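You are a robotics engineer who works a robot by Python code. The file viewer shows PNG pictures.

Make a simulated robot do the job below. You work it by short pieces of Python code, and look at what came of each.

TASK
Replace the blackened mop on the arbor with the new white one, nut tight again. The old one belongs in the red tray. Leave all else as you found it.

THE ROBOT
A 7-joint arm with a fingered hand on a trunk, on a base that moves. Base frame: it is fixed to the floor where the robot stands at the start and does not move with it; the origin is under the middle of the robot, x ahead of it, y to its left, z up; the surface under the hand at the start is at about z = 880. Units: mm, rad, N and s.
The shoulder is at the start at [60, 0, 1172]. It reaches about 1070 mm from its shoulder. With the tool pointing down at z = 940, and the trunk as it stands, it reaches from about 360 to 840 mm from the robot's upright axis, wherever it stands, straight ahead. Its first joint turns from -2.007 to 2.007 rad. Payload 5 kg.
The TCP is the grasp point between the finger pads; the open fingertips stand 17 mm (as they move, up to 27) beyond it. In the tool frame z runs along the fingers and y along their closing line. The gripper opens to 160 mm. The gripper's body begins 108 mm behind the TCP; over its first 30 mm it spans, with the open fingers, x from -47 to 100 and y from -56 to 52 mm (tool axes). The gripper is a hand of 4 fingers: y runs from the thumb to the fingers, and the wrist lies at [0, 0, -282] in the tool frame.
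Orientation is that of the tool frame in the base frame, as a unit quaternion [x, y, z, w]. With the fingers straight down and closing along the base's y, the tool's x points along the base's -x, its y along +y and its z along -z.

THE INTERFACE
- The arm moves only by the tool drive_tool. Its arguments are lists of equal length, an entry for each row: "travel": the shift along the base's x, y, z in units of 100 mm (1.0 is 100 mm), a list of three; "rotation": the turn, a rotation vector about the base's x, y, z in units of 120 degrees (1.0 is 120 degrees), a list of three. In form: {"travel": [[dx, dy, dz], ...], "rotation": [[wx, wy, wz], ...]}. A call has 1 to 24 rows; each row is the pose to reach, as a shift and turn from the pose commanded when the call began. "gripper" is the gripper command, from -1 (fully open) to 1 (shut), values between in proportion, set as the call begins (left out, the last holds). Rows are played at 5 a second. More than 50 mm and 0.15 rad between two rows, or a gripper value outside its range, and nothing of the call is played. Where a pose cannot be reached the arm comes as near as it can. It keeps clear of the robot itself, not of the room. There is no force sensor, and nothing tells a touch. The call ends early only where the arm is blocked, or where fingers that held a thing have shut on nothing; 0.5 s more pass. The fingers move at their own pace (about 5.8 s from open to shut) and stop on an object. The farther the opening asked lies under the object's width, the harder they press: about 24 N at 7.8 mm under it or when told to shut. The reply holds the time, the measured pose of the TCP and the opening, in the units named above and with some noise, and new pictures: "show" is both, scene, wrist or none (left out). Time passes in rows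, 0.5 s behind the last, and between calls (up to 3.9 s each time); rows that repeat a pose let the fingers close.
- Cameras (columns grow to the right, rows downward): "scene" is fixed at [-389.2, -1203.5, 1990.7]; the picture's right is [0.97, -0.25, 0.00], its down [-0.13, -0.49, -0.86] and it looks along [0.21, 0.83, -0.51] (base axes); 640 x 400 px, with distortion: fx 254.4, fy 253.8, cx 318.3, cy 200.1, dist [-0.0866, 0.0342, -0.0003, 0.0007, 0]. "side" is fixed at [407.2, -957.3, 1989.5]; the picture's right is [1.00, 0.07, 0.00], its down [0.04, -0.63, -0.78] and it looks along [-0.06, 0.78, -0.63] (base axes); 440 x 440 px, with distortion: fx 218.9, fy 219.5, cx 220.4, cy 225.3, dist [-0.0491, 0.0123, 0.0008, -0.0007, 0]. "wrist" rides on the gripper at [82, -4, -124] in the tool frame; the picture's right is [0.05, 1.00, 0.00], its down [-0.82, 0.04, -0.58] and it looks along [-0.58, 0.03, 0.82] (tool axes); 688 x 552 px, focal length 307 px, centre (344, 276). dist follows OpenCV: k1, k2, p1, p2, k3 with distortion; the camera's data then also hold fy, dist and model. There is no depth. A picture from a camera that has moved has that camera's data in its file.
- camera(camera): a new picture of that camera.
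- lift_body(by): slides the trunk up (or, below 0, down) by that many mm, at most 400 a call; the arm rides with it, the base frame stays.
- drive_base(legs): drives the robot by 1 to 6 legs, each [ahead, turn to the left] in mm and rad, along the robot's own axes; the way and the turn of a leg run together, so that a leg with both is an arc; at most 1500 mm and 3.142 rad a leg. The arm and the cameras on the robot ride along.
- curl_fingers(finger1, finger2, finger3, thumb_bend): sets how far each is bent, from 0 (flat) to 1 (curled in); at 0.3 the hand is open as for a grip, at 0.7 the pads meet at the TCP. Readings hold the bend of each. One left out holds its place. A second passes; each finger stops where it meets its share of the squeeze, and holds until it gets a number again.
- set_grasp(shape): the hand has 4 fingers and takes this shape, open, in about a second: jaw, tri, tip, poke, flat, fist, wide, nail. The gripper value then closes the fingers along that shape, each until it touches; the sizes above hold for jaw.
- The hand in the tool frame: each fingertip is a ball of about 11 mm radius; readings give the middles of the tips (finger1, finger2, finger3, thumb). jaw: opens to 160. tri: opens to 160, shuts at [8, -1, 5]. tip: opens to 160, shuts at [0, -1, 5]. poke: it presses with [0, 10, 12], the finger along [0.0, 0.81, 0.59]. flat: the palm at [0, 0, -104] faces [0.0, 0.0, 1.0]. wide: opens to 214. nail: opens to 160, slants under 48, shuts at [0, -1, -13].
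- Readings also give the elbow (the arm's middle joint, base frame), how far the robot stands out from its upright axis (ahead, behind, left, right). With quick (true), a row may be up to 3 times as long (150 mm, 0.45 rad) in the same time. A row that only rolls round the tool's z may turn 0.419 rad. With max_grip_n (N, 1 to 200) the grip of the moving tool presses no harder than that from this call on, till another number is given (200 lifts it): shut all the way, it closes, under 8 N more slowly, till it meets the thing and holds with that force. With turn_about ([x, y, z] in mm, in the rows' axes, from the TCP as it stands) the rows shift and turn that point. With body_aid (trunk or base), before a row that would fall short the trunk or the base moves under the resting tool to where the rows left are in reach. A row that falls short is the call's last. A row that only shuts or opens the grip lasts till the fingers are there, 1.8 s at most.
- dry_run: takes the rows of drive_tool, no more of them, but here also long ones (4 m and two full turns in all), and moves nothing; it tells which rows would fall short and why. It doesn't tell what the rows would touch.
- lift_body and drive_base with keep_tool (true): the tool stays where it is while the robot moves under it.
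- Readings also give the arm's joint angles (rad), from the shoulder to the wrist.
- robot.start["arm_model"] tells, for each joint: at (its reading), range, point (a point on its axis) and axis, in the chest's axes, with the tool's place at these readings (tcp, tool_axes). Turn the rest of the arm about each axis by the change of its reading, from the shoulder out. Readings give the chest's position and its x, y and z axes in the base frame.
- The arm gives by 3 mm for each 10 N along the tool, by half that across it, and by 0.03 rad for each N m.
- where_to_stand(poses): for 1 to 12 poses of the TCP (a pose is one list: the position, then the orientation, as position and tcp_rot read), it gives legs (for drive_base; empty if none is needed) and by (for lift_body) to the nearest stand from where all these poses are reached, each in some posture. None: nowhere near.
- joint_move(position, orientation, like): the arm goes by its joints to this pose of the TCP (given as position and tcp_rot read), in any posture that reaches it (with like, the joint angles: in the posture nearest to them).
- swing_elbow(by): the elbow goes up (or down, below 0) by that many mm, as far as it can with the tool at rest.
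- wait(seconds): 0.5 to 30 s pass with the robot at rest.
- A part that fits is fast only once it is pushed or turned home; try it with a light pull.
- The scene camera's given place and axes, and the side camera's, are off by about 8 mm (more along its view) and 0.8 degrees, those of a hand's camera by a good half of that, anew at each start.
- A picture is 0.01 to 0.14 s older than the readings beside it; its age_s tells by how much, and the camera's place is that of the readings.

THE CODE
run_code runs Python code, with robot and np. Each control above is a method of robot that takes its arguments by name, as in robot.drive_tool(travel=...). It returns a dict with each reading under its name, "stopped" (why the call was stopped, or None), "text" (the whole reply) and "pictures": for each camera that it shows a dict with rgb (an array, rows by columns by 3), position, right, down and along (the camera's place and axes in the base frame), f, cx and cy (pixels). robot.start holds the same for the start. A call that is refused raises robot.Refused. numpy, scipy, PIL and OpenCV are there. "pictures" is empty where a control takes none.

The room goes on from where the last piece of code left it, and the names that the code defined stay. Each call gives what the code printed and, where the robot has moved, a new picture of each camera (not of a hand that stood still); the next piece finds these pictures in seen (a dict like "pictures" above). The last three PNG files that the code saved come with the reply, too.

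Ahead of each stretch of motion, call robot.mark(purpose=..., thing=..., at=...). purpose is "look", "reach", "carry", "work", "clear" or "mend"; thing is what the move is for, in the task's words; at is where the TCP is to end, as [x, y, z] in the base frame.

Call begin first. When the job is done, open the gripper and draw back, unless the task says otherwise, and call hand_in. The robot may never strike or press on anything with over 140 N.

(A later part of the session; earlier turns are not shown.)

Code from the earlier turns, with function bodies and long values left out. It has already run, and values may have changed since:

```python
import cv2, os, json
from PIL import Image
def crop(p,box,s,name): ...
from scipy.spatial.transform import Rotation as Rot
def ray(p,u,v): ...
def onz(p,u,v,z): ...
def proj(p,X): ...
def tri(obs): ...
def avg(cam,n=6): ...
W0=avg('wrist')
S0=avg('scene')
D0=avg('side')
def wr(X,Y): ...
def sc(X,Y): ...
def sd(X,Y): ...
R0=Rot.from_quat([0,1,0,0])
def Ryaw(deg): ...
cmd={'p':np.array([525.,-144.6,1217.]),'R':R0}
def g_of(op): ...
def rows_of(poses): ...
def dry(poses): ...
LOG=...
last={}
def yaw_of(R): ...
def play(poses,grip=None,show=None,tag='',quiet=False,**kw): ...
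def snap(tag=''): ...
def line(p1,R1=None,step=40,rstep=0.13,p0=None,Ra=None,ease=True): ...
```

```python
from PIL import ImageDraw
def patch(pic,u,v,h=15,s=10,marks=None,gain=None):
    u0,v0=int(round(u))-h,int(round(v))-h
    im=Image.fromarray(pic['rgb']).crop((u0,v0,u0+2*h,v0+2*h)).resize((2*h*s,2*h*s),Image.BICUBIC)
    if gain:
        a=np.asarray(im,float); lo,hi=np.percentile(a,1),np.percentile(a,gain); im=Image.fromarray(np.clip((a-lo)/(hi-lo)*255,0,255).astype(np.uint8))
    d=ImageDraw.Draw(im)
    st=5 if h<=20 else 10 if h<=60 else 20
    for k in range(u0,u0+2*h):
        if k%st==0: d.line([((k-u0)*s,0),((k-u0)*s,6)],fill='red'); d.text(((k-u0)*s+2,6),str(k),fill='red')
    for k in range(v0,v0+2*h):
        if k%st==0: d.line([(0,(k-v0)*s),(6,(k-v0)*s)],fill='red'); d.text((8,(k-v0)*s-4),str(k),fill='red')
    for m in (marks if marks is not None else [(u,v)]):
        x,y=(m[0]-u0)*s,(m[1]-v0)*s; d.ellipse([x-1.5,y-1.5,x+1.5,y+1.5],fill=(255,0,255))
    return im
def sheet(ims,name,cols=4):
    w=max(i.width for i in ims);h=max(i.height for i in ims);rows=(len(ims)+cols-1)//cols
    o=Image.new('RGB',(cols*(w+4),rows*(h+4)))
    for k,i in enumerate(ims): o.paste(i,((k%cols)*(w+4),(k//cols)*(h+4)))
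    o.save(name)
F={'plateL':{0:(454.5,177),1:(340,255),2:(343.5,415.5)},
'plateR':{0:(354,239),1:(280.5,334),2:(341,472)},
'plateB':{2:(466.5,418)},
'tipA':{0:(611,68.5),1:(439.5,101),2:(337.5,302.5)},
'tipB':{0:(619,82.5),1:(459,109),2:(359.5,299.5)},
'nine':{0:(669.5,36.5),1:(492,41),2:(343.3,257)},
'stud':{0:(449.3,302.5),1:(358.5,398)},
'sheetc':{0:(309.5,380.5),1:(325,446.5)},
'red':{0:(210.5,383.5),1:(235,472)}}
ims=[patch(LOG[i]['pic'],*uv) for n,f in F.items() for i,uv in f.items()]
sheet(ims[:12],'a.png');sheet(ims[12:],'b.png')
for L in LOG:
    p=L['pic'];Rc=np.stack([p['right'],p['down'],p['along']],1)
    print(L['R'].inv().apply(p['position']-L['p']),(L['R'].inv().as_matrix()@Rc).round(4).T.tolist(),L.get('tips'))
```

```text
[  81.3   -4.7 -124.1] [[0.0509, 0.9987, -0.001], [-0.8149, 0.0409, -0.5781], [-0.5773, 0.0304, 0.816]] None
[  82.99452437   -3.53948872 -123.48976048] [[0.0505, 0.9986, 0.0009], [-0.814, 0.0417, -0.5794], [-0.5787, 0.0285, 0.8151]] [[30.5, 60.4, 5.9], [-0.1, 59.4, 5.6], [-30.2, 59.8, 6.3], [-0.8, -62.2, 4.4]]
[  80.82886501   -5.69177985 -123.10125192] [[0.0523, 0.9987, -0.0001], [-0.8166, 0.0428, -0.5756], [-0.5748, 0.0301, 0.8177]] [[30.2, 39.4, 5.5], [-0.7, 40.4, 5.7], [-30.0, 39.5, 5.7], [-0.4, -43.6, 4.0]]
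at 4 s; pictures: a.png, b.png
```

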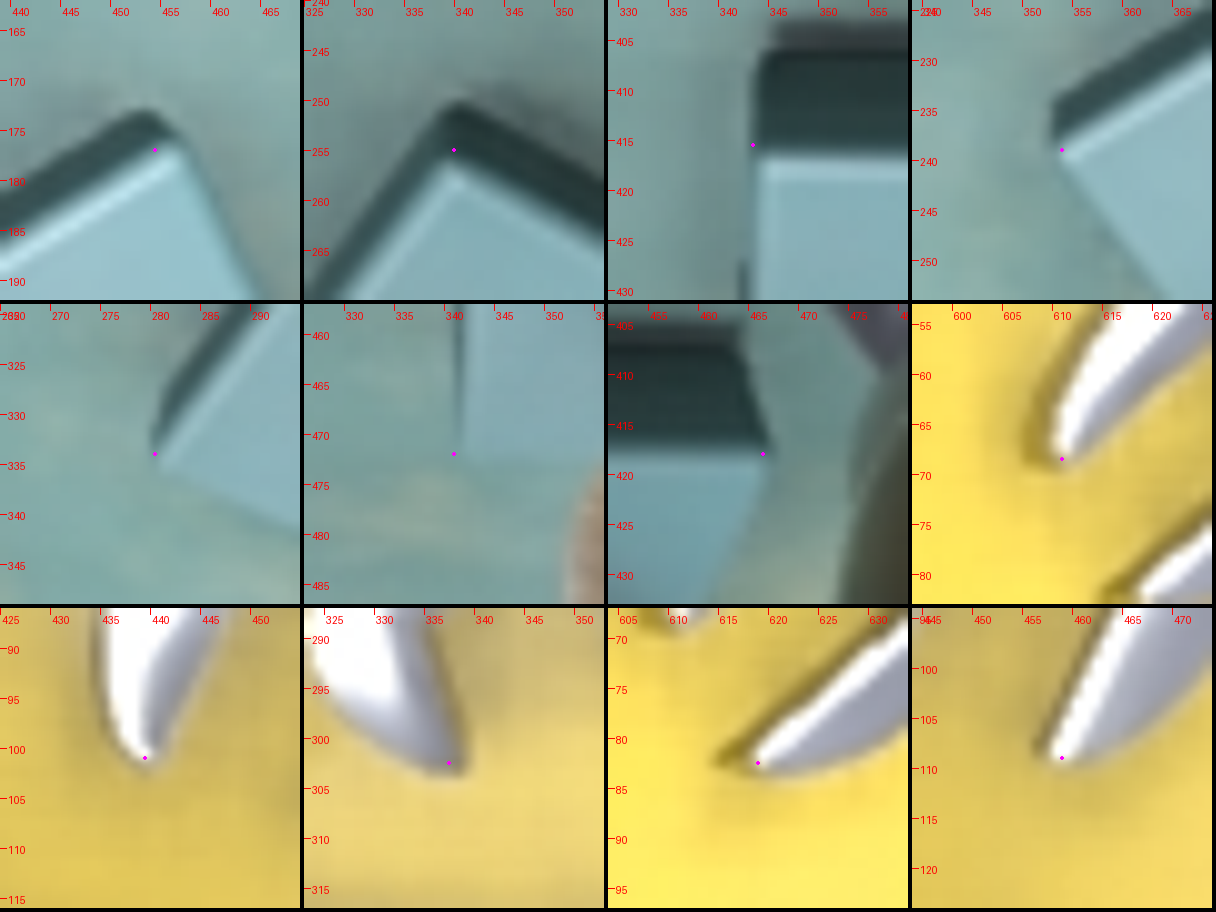

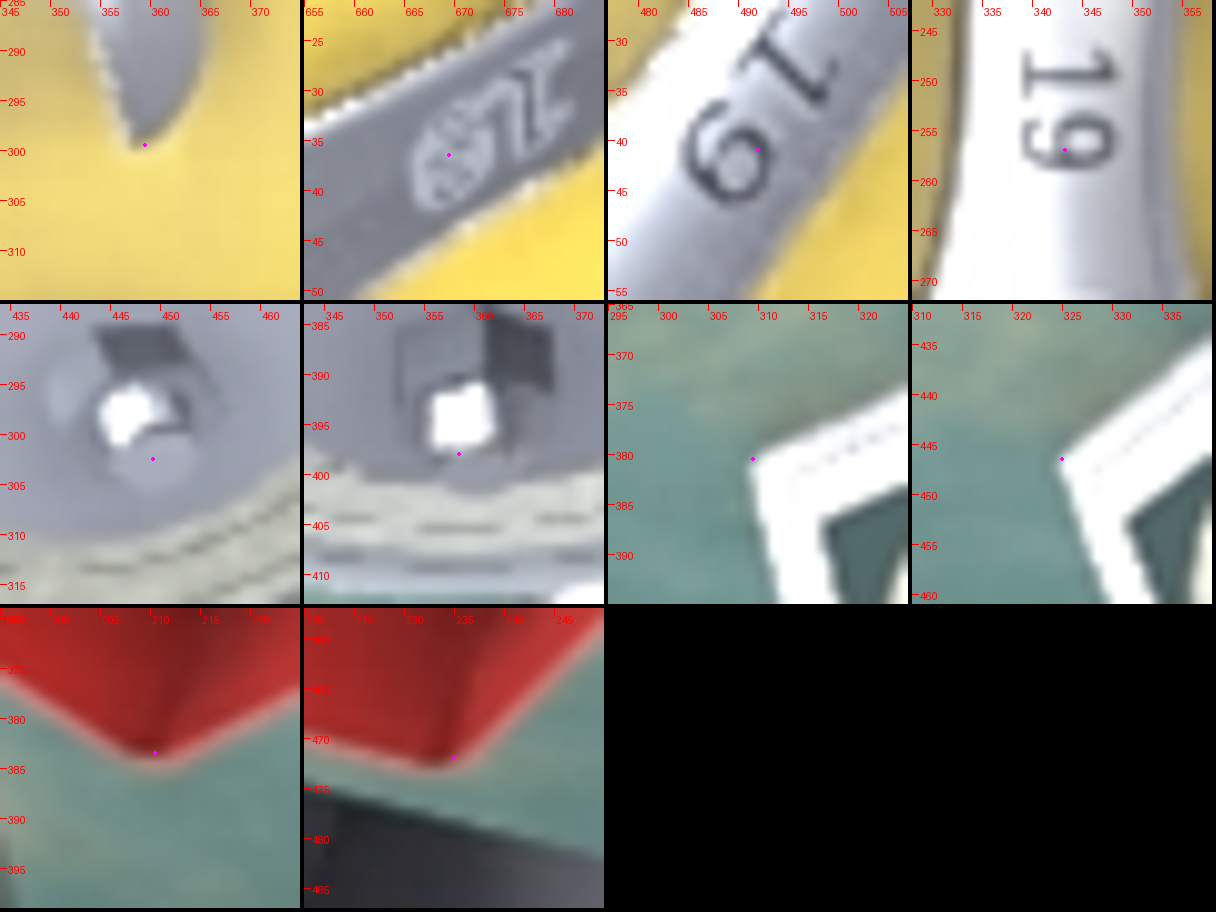

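```python
from scipy.optimize import least_squares
MP=np.array([81.8,-4.1,-124.1]); MR=Rot.from_matrix(np.array([[0.0511,0.9987,-0.0005],[-0.815,0.0415,-0.578],[-0.5772,0.030,0.816]]).T)
def camR(p): return Rot.from_matrix(np.stack([p['right'],p['down'],p['along']],1))
def toolpose(p):
    R=camR(p)*MR.inv(); return np.array(p['position'])-R.apply(MP),R
for L in LOG:
    tp,tR=toolpose(L['pic']); print(np.round(tp-L['cp'],2),np.round(np.degrees((tR*L['cR'].inv()).as_rotvec()),2),'| read',np.round(L['p']-L['cp'],2),np.round(np.degrees((L['R']*L['cR'].inv()).as_rotvec()),2))
CAL=np.zeros(6)
def cal(p,c=None):
    c=CAL if c is None else c
    R=camR(p); q=dict(p); q['position']=np.array(p['position'])+R.apply(c[:3]); M=(R*Rot.from_rotvec(np.radians(c[3:6]))).as_matrix()
    q['right'],q['down'],q['along']=M.T; return q
def pj(p,X):
    X=np.array(X,float)-p['position']; z=X@p['along']
    return np.stack([p['cx']+p['f']*(X@p['right'])/z,p['cy']+p['f']*(X@p['down'])/z],-1)
def ortho(p,c,z,h,s,interp=cv2.INTER_CUBIC):
    # top view: x to the right, y up; s px per mm
    n=int(2*h*s); a=(np.arange(n)+.5)/s-h
    X=np.stack([c[0]+a[None,:]+0*a[:,None],c[1]-a[:,None]+0*a[None,:],np.full((n,n),z)],-1)
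    uv=pj(p,X).astype(np.float32)-.5
    return cv2.remap(p['rgb'],uv[...,0],uv[...,1],interp)
sheet([Image.fromarray(ortho(cal(L['pic']),(600,50),880,350,0.9)) for L in LOG],'a.png',3)
ims=[]
for i in (1,2):
    L=LOG[i];tp,tR=toolpose(L['pic'])
    for t in L['tips']:
        X=tp+tR.apply(t);p=cal(L['pic']);uv=pj(p,X)
        d=X-p['position'];d/=np.linalg.norm(d);e1=np.cross(d,[0,0,1]);e1/=np.linalg.norm(e1);e2=np.cross(d,e1)
        mk=[pj(p,X+11*(np.cos(a)*e1+np.sin(a)*e2)) for a in np.linspace(0,6.28,50)]
        ims.append(patch(p,*uv,h=38,s=4,marks=mk))
sheet(ims,'b.png')
```

```text
[ 0.21 -0.25  0.01] [ 0.03 -0.01 -0.01] | read [-0.3  0.3  0. ] [0. 0. 0.]
[-0.77 -0.62 -0.18] [-0.24 -0.15 -0.19] | read [ 0.  -1.3  0.3] [-0.13 -0.09 -0.15]
[-0.41 -1.13 -0.54] [-0.1  -0.28  0.17] | read [0.5 0.3 0.7] [-0.21 -0.41  0.1 ]
at 4 s; pictures: a.png, b.png
```

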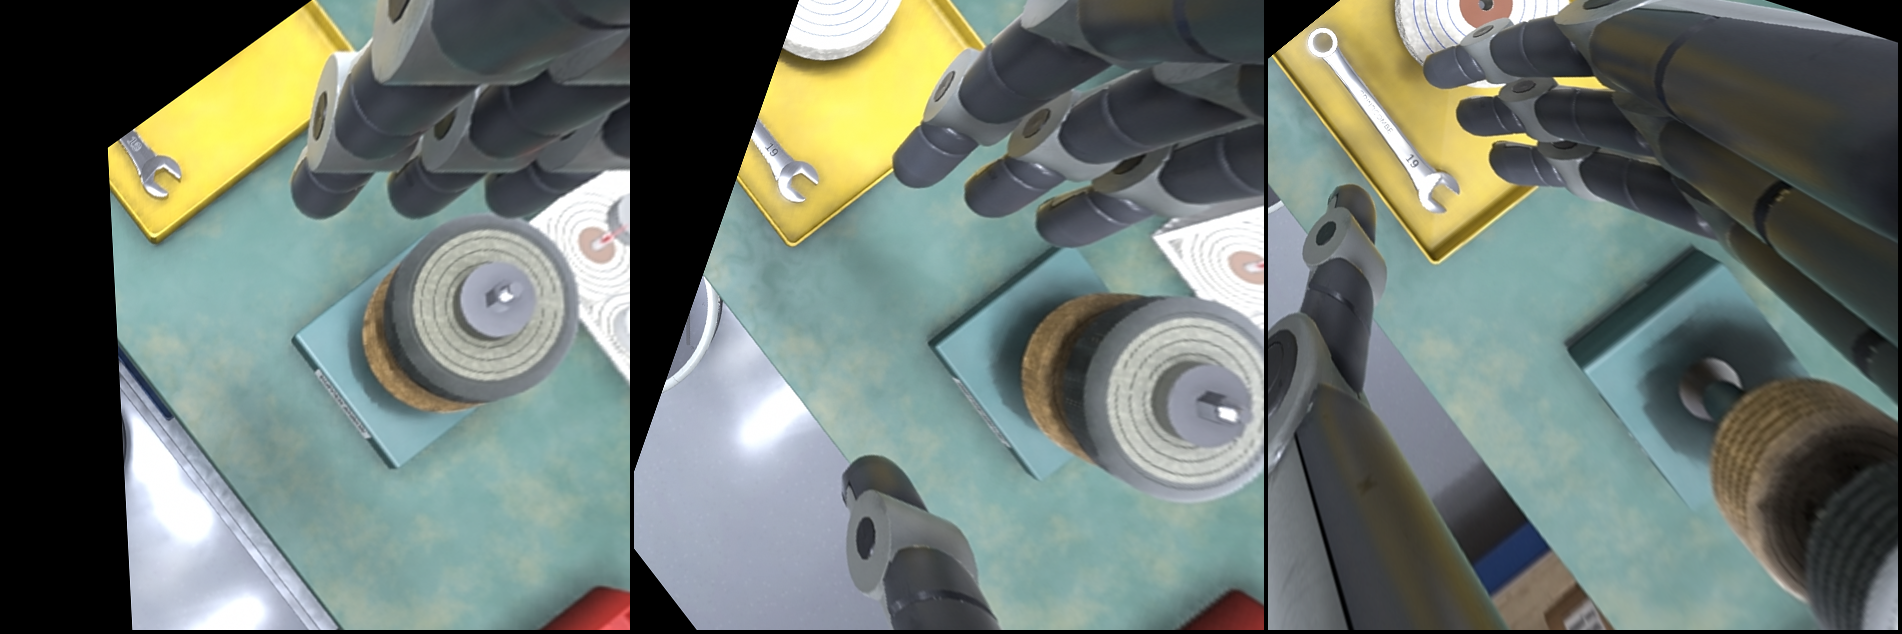

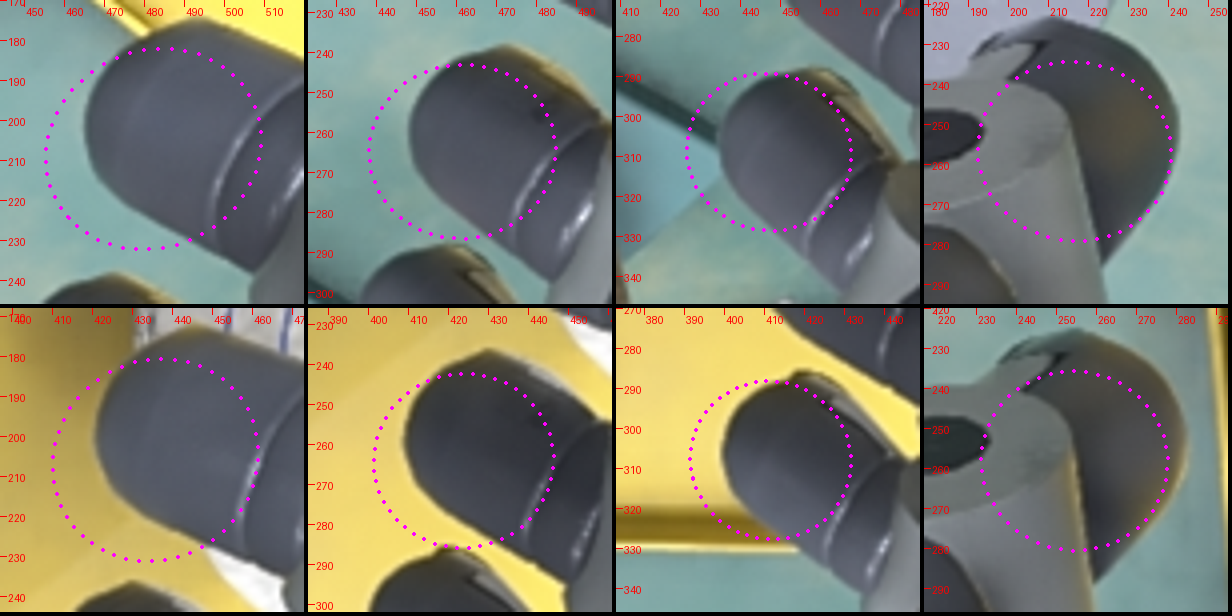

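```python
F={'plateL':{0:(456.5,176.6),1:(339.6,256),2:(343.8,416.6)},
'plateR':{0:(353.5,239.2),1:(280.2,334.8),2:(341.6,472.6)},
'tipA':{0:(611.3,68.7),1:(440,101.9),2:(337.6,303.4)},
'tipB':{0:(618.5,82.8),1:(458.5,109.5),2:(358.4,299.9)},
'nine':{0:(668.6,38.3),1:(490,42.6),2:(345,256.1)},
'stud':{0:(449.3,302.7),1:(360.3,399.5)},
'sheetc':{0:(308.9,380.5),1:(324.7,446.2)},
'sheetd':{0:(316.2,386.9),1:(331.2,452.7)},
'red':{0:(210.5,384.7),1:(233.5,473.4)}}
def greenmask(im):
    a=im.astype(float); return (a[...,1]>a[...,0]+4)&(a[...,1]>a[...,2]-3)&(a[...,1]>90)
def texmatch(i,j,centres,z=880,h=28,sr=8,s=1.0,thr=0.85):
    out=[]
    pi,pj_=cal(LOG[i]['pic']),cal(LOG[j]['pic'])
    for c in centres:
        A=ortho(pi,c,z,h,s);B=ortho(pj_,c,z,h+sr,s)
        if greenmask(A).mean()<0.995 or greenmask(B).mean()<0.98: continue
        def f(a):
            a=a.astype(np.float32);g=(a[...,0]-a[...,2])/a[...,1]; return cv2.GaussianBlur(g,(0,0),1.2*s)
        m=cv2.matchTemplate(f(B),f(A),cv2.TM_CCOEFF_NORMED);_,mx,_,(x,y)=cv2.minMaxLoc(m)
        if mx<thr or min(x,y)==0 or max(x,y)>=m.shape[0]-1: continue
        dx=x+.5*(m[y,x-1]-m[y,x+1])/(m[y,x-1]-2*mx+m[y,x+1])-sr*s;dy=y+.5*(m[y-1,x]-m[y+1,x])/(m[y-1,x]-2*mx+m[y+1,x])-sr*s
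        out.append((i,j,pj(pi,[c[0],c[1],z]),pj(pj_,[c[0]+dx/s,c[1]-dy/s,z]),mx))
    return out
grid=[(x,y) for x in range(400,1000,25) for y in range(-400,400,25)]
TM=texmatch(0,1,grid,h=22)+texmatch(0,2,grid,h=22)+texmatch(1,2,grid,h=22)
print(len(TM),[sum(1 for t in TM if t[:2]==k) for k in[(0,1),(0,2),(1,2)]])
def bundle(sp=0.3,sr=0.05,extra=None):
    views=sorted({i for f in F.values() for i in f}|{t[0] for t in TM}|{t[1] for t in TM})
    def cams(x): return {v:cal(LOG[v]['pic'],x[:6]+x[7+6*k:13+6*k]) for k,v in enumerate(views)}
    def tri2(ob):
        A=np.zeros((3,3));b=np.zeros(3)
        for p,u,v in ob:
            o,d=ray(p,u,v);M=np.eye(3)-np.outer(d,d);A+=M;b+=M@o
        return np.linalg.solve(A,b)
    def res(x):
        C=cams(x);r=[x[:3]/4,x[3:6]/0.5,(x[7:].reshape(-1,6)/np.array([sp]*3+[sr]*3)).ravel()]
        for n,f in F.items():
            X=tri2([(C[i],*uv) for i,uv in f.items()])
            for i,uv in f.items(): r.append((pj(C[i],X)-uv)/0.4)
        for i,j,a,b,_ in TM:
            X=(onz(C[i],*a,x[6])+onz(C[j],*b,x[6]))/2
            r.append((pj(C[i],X)-a)/0.4);r.append((pj(C[j],X)-b)/0.4)
        if extra: r.append(extra(x,C))
        return np.concatenate(r)
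    x0=np.r_[CAL,880,np.zeros(6*len(views))]
    s=least_squares(res,x0,loss='soft_l1'); cov=np.linalg.inv(s.jac.T@s.jac)
    print('cal',s.x[:7].round(2),'sd',np.sqrt(np.diag(cov))[:7].round(2),'rms',np.sqrt(np.mean(s.fun**2)).round(2))
    print(s.x[7:].reshape(-1,6).round(2))
    C=cams(s.x)
    for n,f in F.items():
        X,e=tri([(C[i],*uv) for i,uv in f.items()]);print(n,X.round(1),np.abs(e).max())
    return s.x
x=bundle();CAL=x[:6]
```

```text
267 [106, 87, 74]
cal [-5.8600e+00  1.7200e+00  1.2600e+00  6.0000e-02  4.0000e-02 -9.0000e-02
  8.8153e+02] sd [3.02 3.2  3.77 0.05 0.18 0.24 4.6 ] rms 0.24
[[ 0.05 -0.11 -0.01  0.04  0.01 -0.01]
 [-0.04  0.27  0.05 -0.02  0.01 -0.01]
 [-0.03 -0.09 -0.04 -0.01 -0.02  0.02]]
plateL [573.   13.3 901.3] 0.4
plateR [ 680.9 -126.4  903.3] 0.3
tipA [437.5 169.3 893. ] 0.6
tipB [451.2 186.6 892.6] 0.1
nine [405.5 220.3 892.6] 0.5
stud [ 699.1   -2.5 1031.9] 0.1
sheetc [1078.5 -205.1  884.5] 0.0
sheetd [1075.  -186.3  903.8] 0.0
red [1033.  -412.   935.2] 0.2
at 4 s; pictures: none, as the robot has not moved
```

```python
np.set_printoptions(suppress=True,precision=2)
prior=lambda x,C:(x[:3]-[-3.2,2,2.4])/np.array([.5,1,1.5])
x=bundle(extra=prior);CAL=x[:6]
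def intool(p):
    tp,tR=toolpose(p);q=cal(p);Ri=tR.inv()
    q['position']=Ri.apply(q['position']-tp)
    for k in('right','down','along'): q[k]=Ri.apply(q[k])
    return q
def onx(p,u,v,x):
    o,d=ray(p,u,v); return o+d*(x-o[0])/d[0]
q=intool(LOG[2]['pic'])
print('DIP',onx(q,515,192,43),'PIP',onx(q,626,248,44),'thumb',onx(q,219,254,14),onx(q,106,313,15))
def gridim(p,c,z,h,s,st=10,marks=(),gain=None):
    a=ortho(p,c,z,h,s)
    if gain: a=np.clip((a.astype(float)-gain[0])/(gain[1]-gain[0])*255,0,255).astype(np.uint8)
    im=Image.fromarray(a);d=ImageDraw.Draw(im)
    for k in range(int(np.ceil((c[0]-h)/st))*st,int(c[0]+h)+1,st):
        X=(k-c[0]+h)*s;d.line([(X,0),(X,8)],fill='red');d.text((X+2,8),str(k),fill='red')
        for l in range(int(np.ceil((c[1]-h)/st))*st,int(c[1]+h)+1,st):
            Y=(c[1]+h-l)*s; d.point((X,Y),fill='red')
    for l in range(int(np.ceil((c[1]-h)/st))*st,int(c[1]+h)+1,st):
        Y=(c[1]+h-l)*s;d.line([(0,Y),(8,Y)],fill='red');d.text((10,Y-4),str(l),fill='red')
    for m in marks:
        X,Y=(m[0]-c[0]+h)*s,(c[1]+h-m[1])*s;d.ellipse([X-1,Y-1,X+1,Y+1],fill=(255,0,255))
    return im
def circ(c,r,n=60): return [(c[0]+r*np.cos(a),c[1]+r*np.sin(a)) for a in np.linspace(0,2*np.pi,n,endpoint=False)]
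gridim(cal(LOG[2]['pic']),(400,300),891,145,4).save('a.png')
# new mop: blue rings in views 1, 2
def bluepts(i,box):
    a=LOG[i]['pic']['rgb'].astype(int);m=(a[...,2]-a[...,0]>22)&(a[...,2]>215)
    ys,xs=np.nonzero(m);k=(xs>=box[0])&(xs<box[2])&(ys>=box[1])&(ys<box[3]);return np.c_[xs[k],ys[k]]+.5
def onzv(p,uv,z):
    d=np.outer((uv[:,0]-p['cx'])/p['f'],p['right'])+np.outer((uv[:,1]-p['cy'])/p['f'],p['down'])+p['along']
    return p['position']+d*((z-p['position'][2])/d[:,2])[:,None]
b1=bluepts(1,(615,0,688,125));b2=bluepts(2,(450,30,680,175))
def rr(x):
    out=[]
    for i,b in((1,b1),(2,b2)):
        r=np.linalg.norm(onzv(cal(LOG[i]['pic']),b,x[2])[:,:2]-x[:2],axis=1)
        d=r[:,None]-x[3:][None];out.append(d[np.arange(len(r)),np.abs(d).argmin(1)])
    return np.concatenate(out)
for z in(910,920,930):
    p=cal(LOG[2]['pic']);c=onz(p,550.5,166,z)
    rs=[np.linalg.norm(onz(p,*uv,z)-c) for uv in[(575,109),(580,90),(587,70),(597,48)]]
    s=least_squares(rr,np.r_[c,rs],loss='cauchy',f_scale=.7);print(s.x,s.cost,len(b1),len(b2))
gridim(cal(LOG[2]['pic']),s.x[:2],s.x[2],90,5,marks=circ(s.x,75)).save('b.png')
sheet([patch(LOG[2]['pic'],550,166,h=20,s=12,marks=[]),patch(LOG[2]['pic'],405,480,h=60,s=5,marks=[]),patch(LOG[1]['pic'],628,75,h=60,s=5,marks=[])],'c.png',3)
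```

```text
cal [ -3.28   1.87   2.11   0.05  -0.06   0.02 882.13] sd [0.5  0.95 1.4  0.05 0.08 0.1  1.33] rms 0.24
[[ 0.07 -0.12  0.04  0.05  0.01 -0.01]
 [-0.12  0.28  0.08 -0.02  0.   -0.01]
 [ 0.   -0.1  -0.12 -0.02 -0.01  0.02]]
plateL [573.6  14.9 901.8] 0.4
plateR [ 680.8 -124.6  903.9] 0.3
tipA [439.  170.8 893.6] 0.6
tipB [452.7 188.  893.2] 0.1
nine [407.2 221.6 893.2] 0.5
stud [ 699.4   -1.  1032. ] 0.1
sheetc [1077.2 -204.3  885.1] 0.0
sheetd [1073.8 -185.4  904.4] 0.0
red [1031.3 -410.4  935.8] 0.2
DIP [ 43.    56.18 -15.85] PIP [ 44.    64.98 -56.92] thumb [ 14.   -53.18 -20.1 ] [ 15.   -73.58 -56.65]
[470.89 386.03 908.66  37.91  49.09  60.22  71.36] 390.87407964765015 309 1739
[462.19 383.61 921.23  35.89  46.47  56.95  67.51] 246.9005654816539 309 1739
[453.98 381.31 933.04  33.94  43.95  53.92  63.91] 130.40801017375534 309 1739
at 4 s; pictures: a.png, b.png, c.png
```

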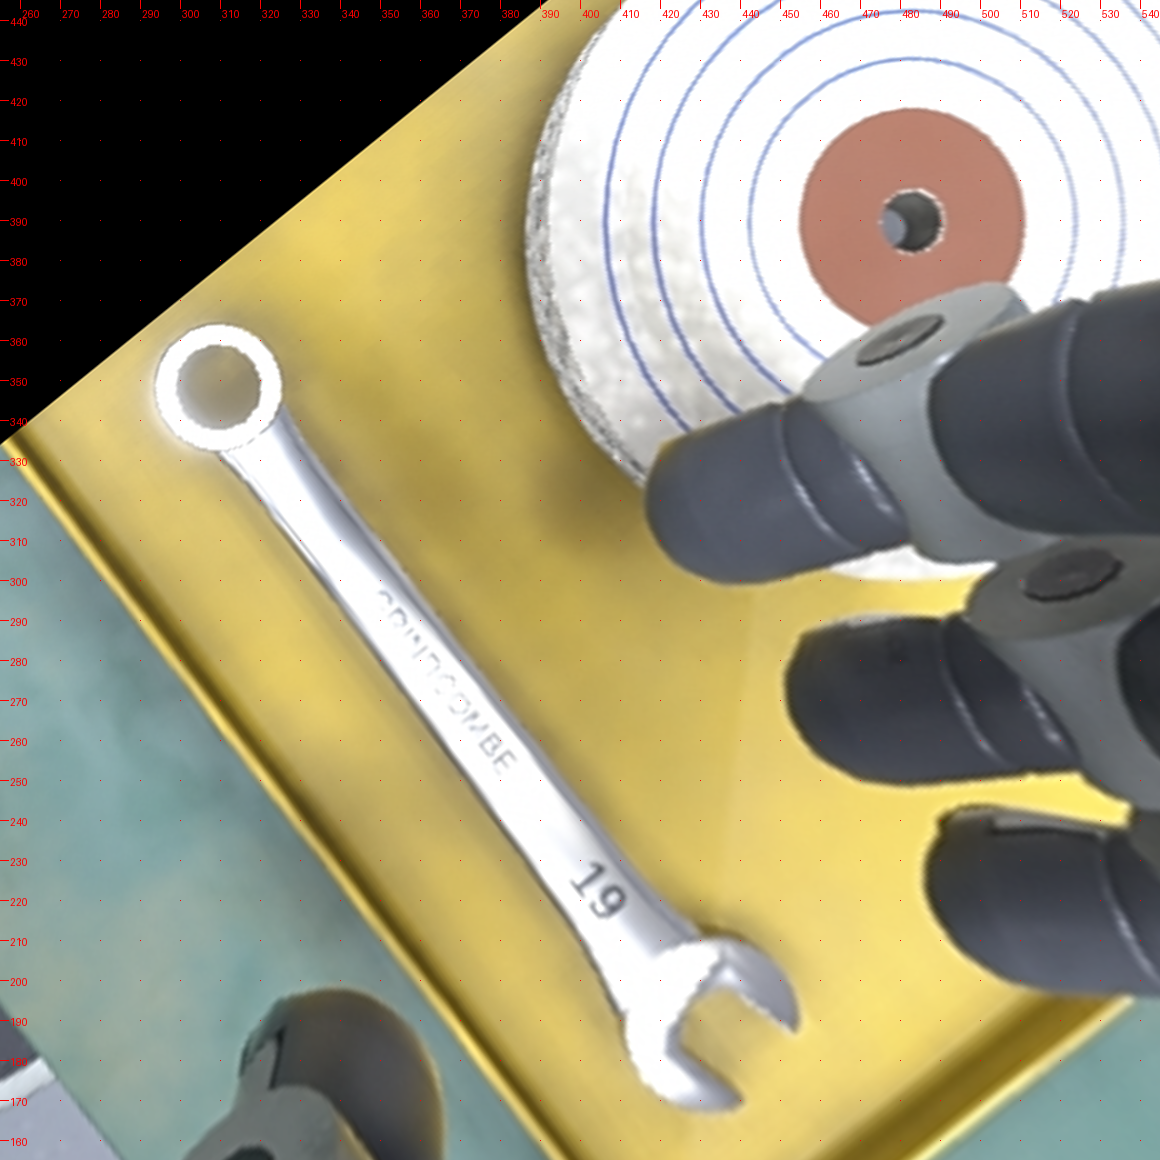

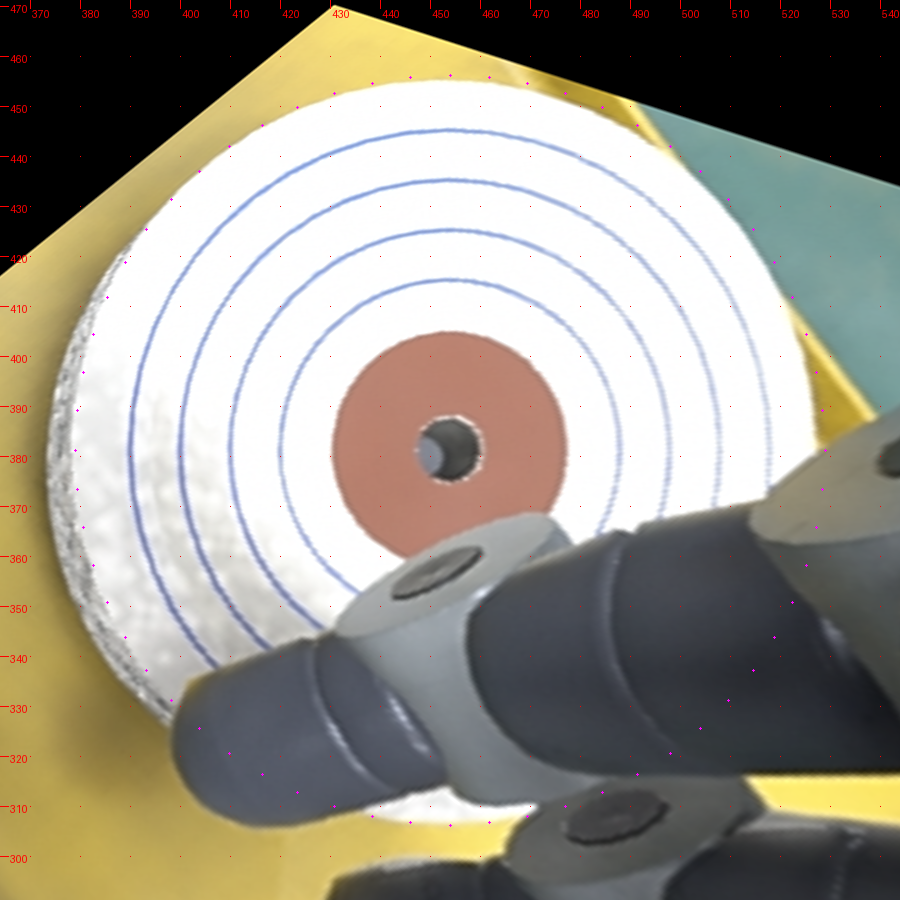

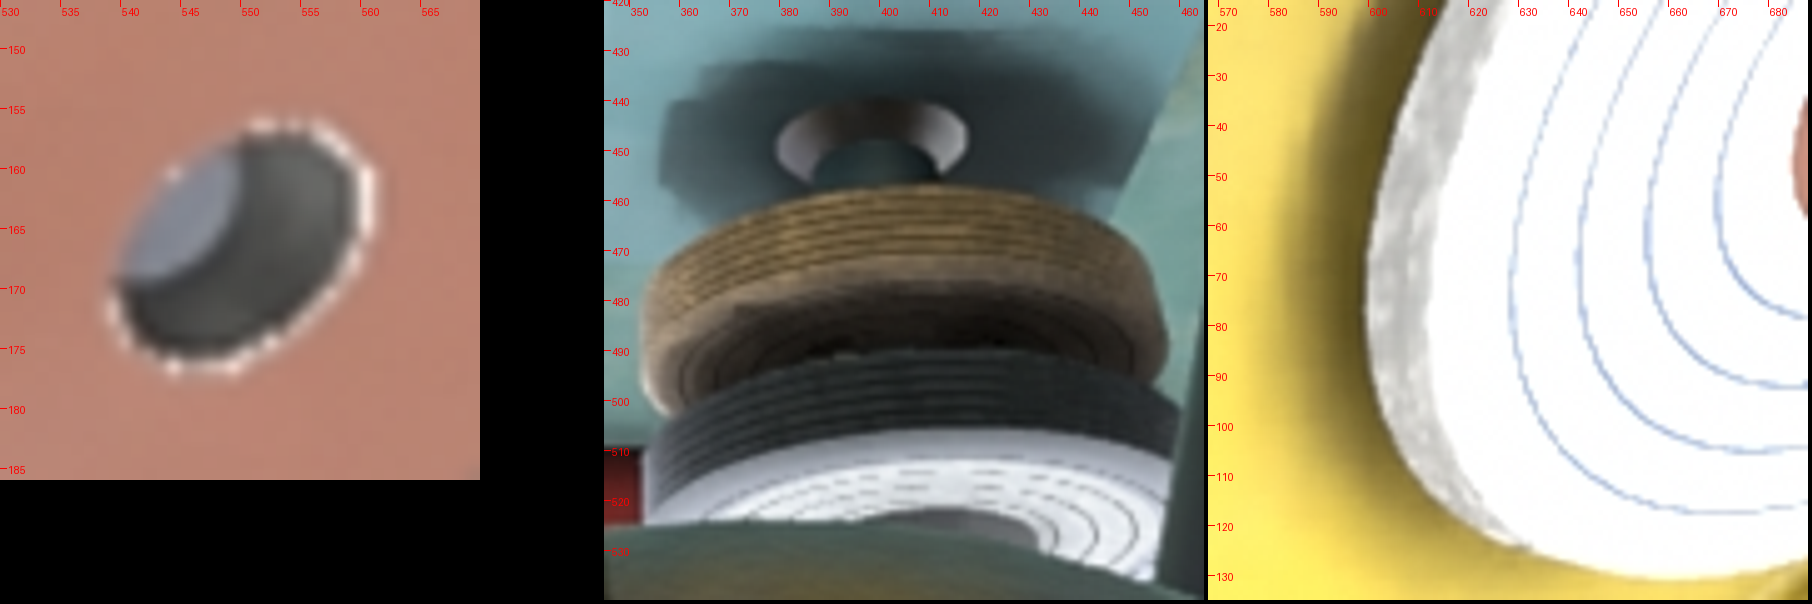

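```python
q=intool(LOG[2]['pic'])
s=least_squares(lambda X:np.r_[pj(q,X)-[515,192],pj(q,X-[30,0,0])-[487,263.5],pj(q,X-[60,0,0])-[465,318.5]],[42,56,-15]);print('DIP',s.x,s.fun)
print('PIP',onx(q,626,248,s.x[0]+1))
q1=intool(LOG[1]['pic'])
s=least_squares(lambda X:np.r_[pj(q1,X)-[560,197.5],pj(q1,X-[30,0,0])-[526,270]],[42,76,-15]);print('DIP1',s.x,s.fun)
print('PIP',onx(q1,668,259,s.x[0]+1))
sheet([patch(LOG[0]['pic'],580,52,h=18,s=12,marks=[]),patch(LOG[1]['pic'],394,104,h=18,s=12,marks=[]),patch(LOG[2]['pic'],303,324,h=18,s=12,marks=[])],'a.png',3)
sheet([gridim(cal(LOG[i]['pic']),(425,195),893,40,7) for i in range(3)],'b.png',3)
sheet([gridim(cal(LOG[i]['pic']),(699,-1),z,40,7,gain=(40,200)) for z in(1008,1018) for i in range(2)],'c.png',2)
```

```text
DIP [ 44.36  53.74 -19.52] [-0.64 -0.43 -0.17  0.44  1.04  0.07]
PIP [ 45.36  62.16 -59.52]
DIP1 [ 43.93  68.71 -22.07] [ 0.15  0.07 -0.17 -0.08]
PIP [ 44.93  69.59 -63.18]
at 4 s; pictures: a.png, b.png, c.png
```

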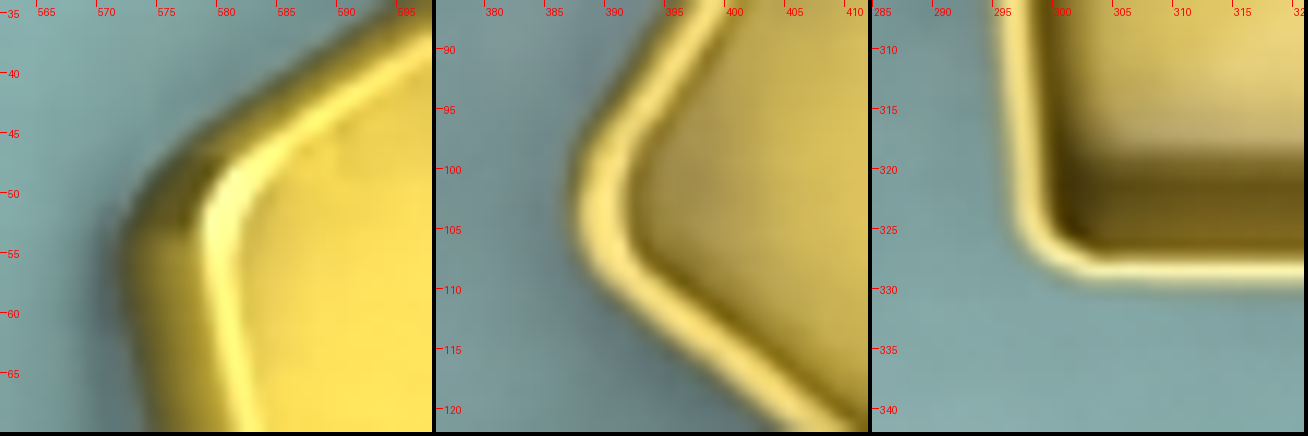

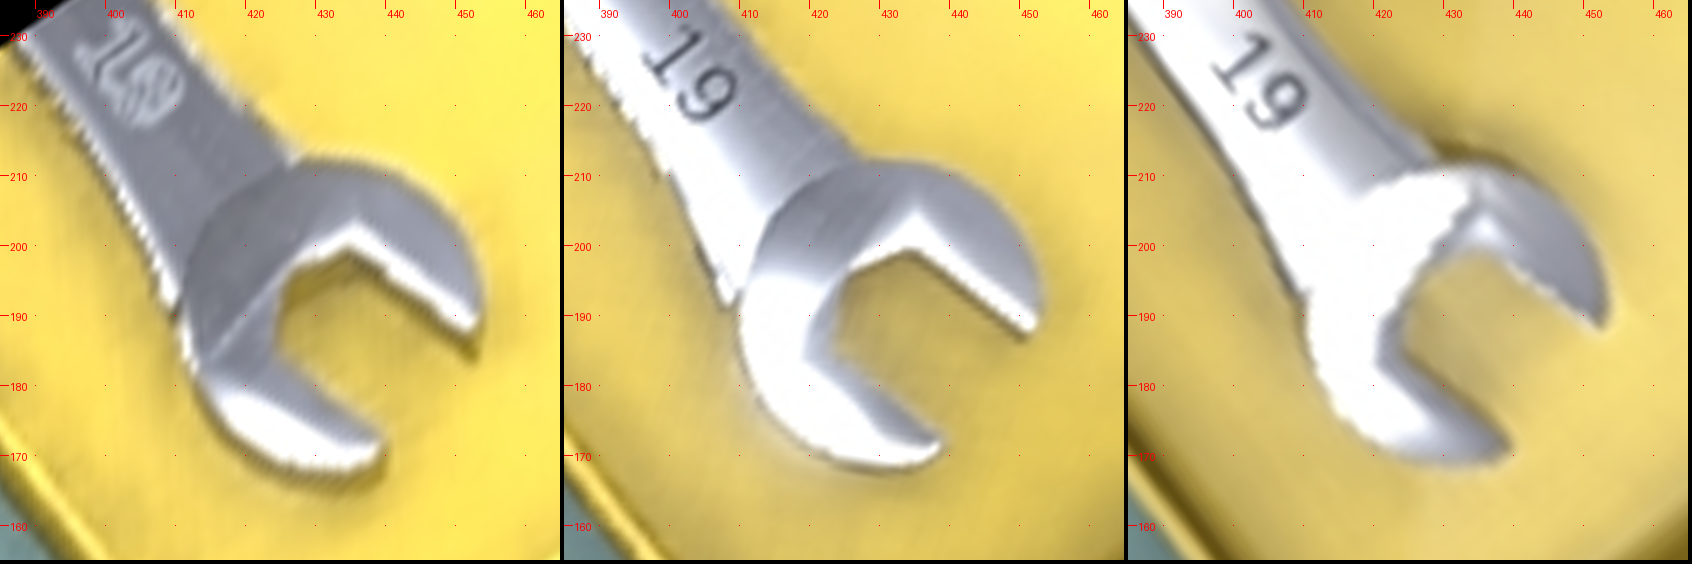

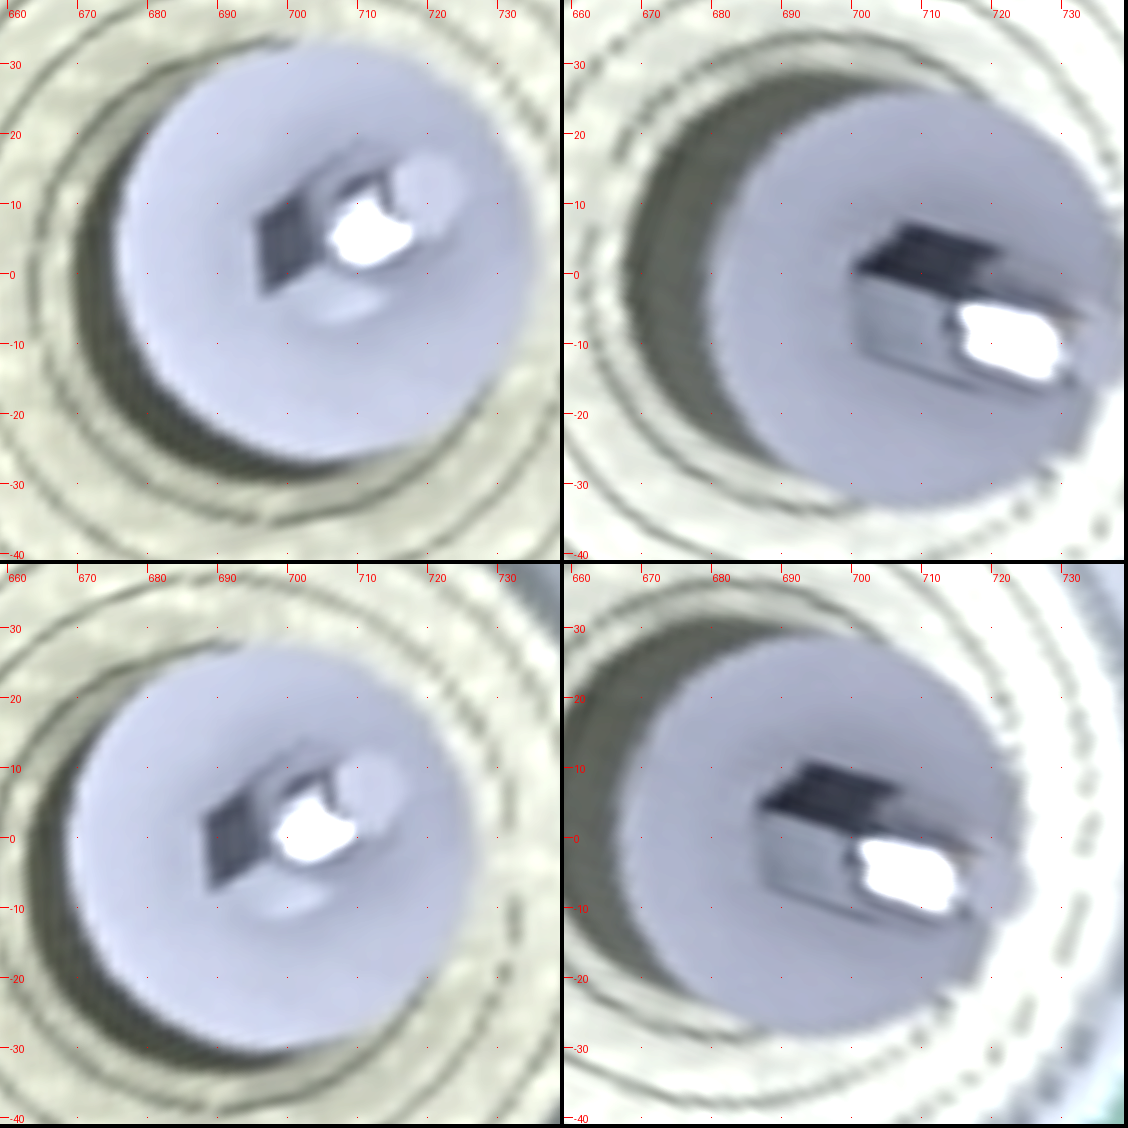

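```python
TILT=Rot.from_euler('x',-2.5,degrees=True)
def Rsp(y): return Ryaw(y)*TILT
def true_pose(pr=True):
    p=robot.camera(camera='wrist')['pictures']['wrist'];tp,tR=toolpose(p)
    if pr: print('  cam-pose',tp.round(2),'dp',(tp-cmd['p']).round(2),'dR',np.degrees((tR*cmd['R'].inv()).as_rotvec()).round(2))
    return tp,tR
GS=np.array([351.2,294.8,901.0])
robot.mark(purpose='reach',thing='spanner',at=GS.tolist())
a=GS+[-4,-3,50]
play(line(a,Rsp(-51.6),step=20)+line(GS,Rsp(-51.6),p0=a,Ra=Rsp(-51.6),step=12),grip=g_of(30),show='wrist',tag='at spanner')
true_pose();print(last['fingertips'])
crop(LOG[-1]['pic'],(0,0,688,552),2,'a.png')
```

```text
at spanner t 6.6 pos [350.4, 294.1, 903.1] dp [-0.8 -0.7  2.1] dR [-0.2   0.54 -0.09] open 29.6 q [-0.579, 0.405, 0.236, 2.258, -0.353, 0.536, 0.182]
LOG 3 at spanner
  cam-pose [350.52 294.12 902.34] dp [-0.68 -0.68  1.34] dR [-0.25  0.51  0.06]
[[29.8, 25.0, 5.3], [-0.5, 25.3, 5.2], [-30.2, 25.3, 6.5], [0.7, -26.8, 3.8]]
at 7 s; pictures: scene, wrist, side, a.png
```

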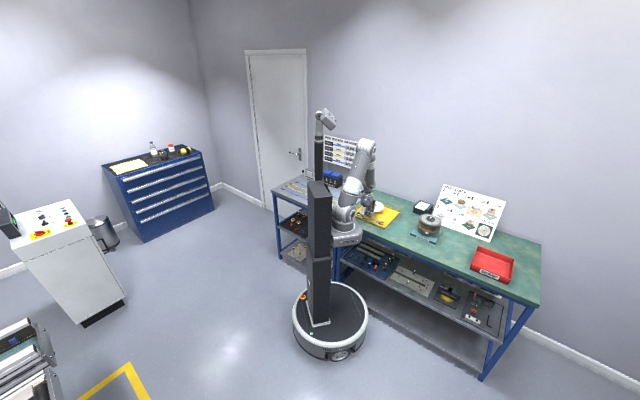

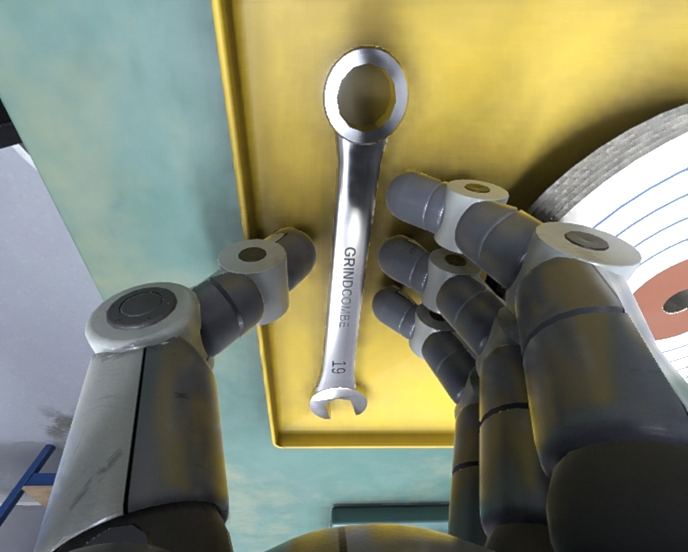

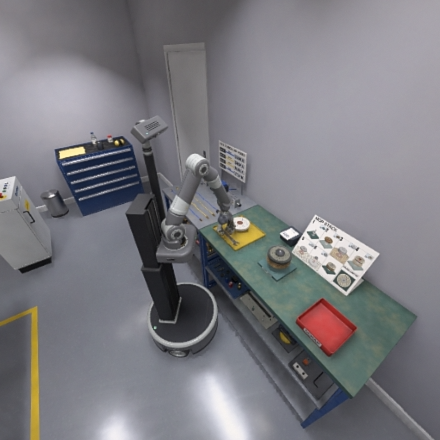

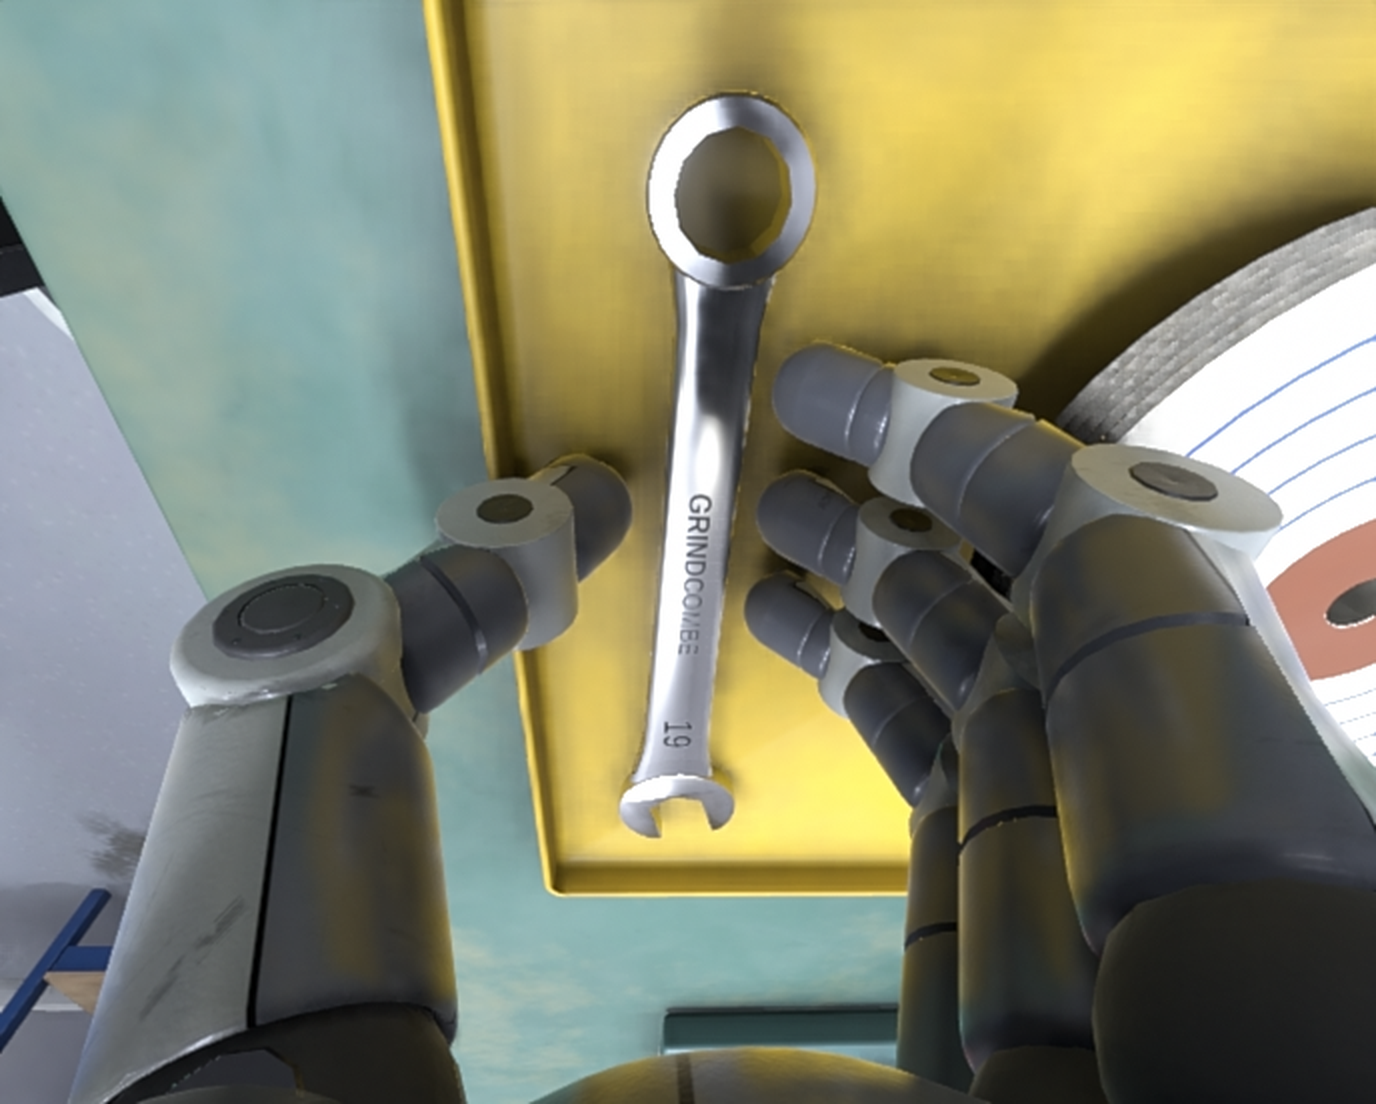

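```python
def hold(n=1): return [(cmd['p'].copy(),cmd['R'])]*n
play(hold(),grip=1,show='wrist',tag='closed');true_pose();print(last['fingertips'],last['bend'])
robot.mark(purpose='carry',thing='spanner',at=[565,97,1035])
play(line(GS+[0,0,60],step=15),show='wrist',tag='lifted');true_pose();print(last['fingertips'])
crop(LOG[-2]['pic'],(200,20,520,460),2.5,'a.png');crop(LOG[-1]['pic'],(200,20,520,460),2.5,'b.png')
```

```text
closed t 8.2 pos [350.4, 294.2, 902.9] dp [-0.8 -0.6  1.9] dR [ 0.01 -0.07  0.01] open 12.6 q [-0.586, 0.401, 0.232, 2.265, -0.356, 0.524, 0.194]
LOG 4 closed
  cam-pose [350.31 294.07 902.78] dp [-0.89 -0.73  1.78] dR [-0.07 -0.01 -0.07]
[[30.3, 16.9, 5.7], [-0.3, 13.2, 7.1], [-30.3, 14.2, 6.1], [0.0, -20.0, 3.4]] [0.67, 0.68, 0.68, 0.66]
STOPPED time_s: 9.5
position: [351.4, 294.0, 954.1]
tcp_rot: [0.434, 0.9, 0.02, 0.011]
opening: 0.0
shape: jaw
bend: [0.7, 0.7, 0.71, 0.7]
fingertips: [[29.8, 8.8, 6.9], [-0.7, 10.0, 7.0], [-29.8, 7.1, 6.9], [0.2, -11.7, 4.6]]
joint angles: [-0.541, 0.281, 0.278, 2.255, -0.325, 0.668, 0.091]
elbow: [176.5, 83.9, 1532.9]
joints allow a turn about the tool's z of: [4.014, -3.665]
trunk travel left (down, up): [-781.0, 209.0]
robot x, y, heading: [-1.4, -1.6, -0.0]
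stands out: [423.0, 302.0, 378.0, 345.0]
chest position: [0.5, 0.4, 1171.1]
chest axes: [[1.0, 0.0, -0.0001], [0.0, 1.0, -0.0003], [0.0001, 0.0003, 1.0]]
stopped in row 5: the held thing left the tool; the commanded pose is now the measured one
  cam-pose [351.41 293.96 953.88] dp [ 0.01 -0.04 -0.22] dR [ 0.02  0.11 -0.11]
[[29.8, 8.8, 6.9], [-0.7, 10.0, 7.0], [-29.8, 7.1, 6.9], [0.2, -11.7, 4.6]]
at 10 s; pictures: scene, wrist, side, a.png, b.png
```

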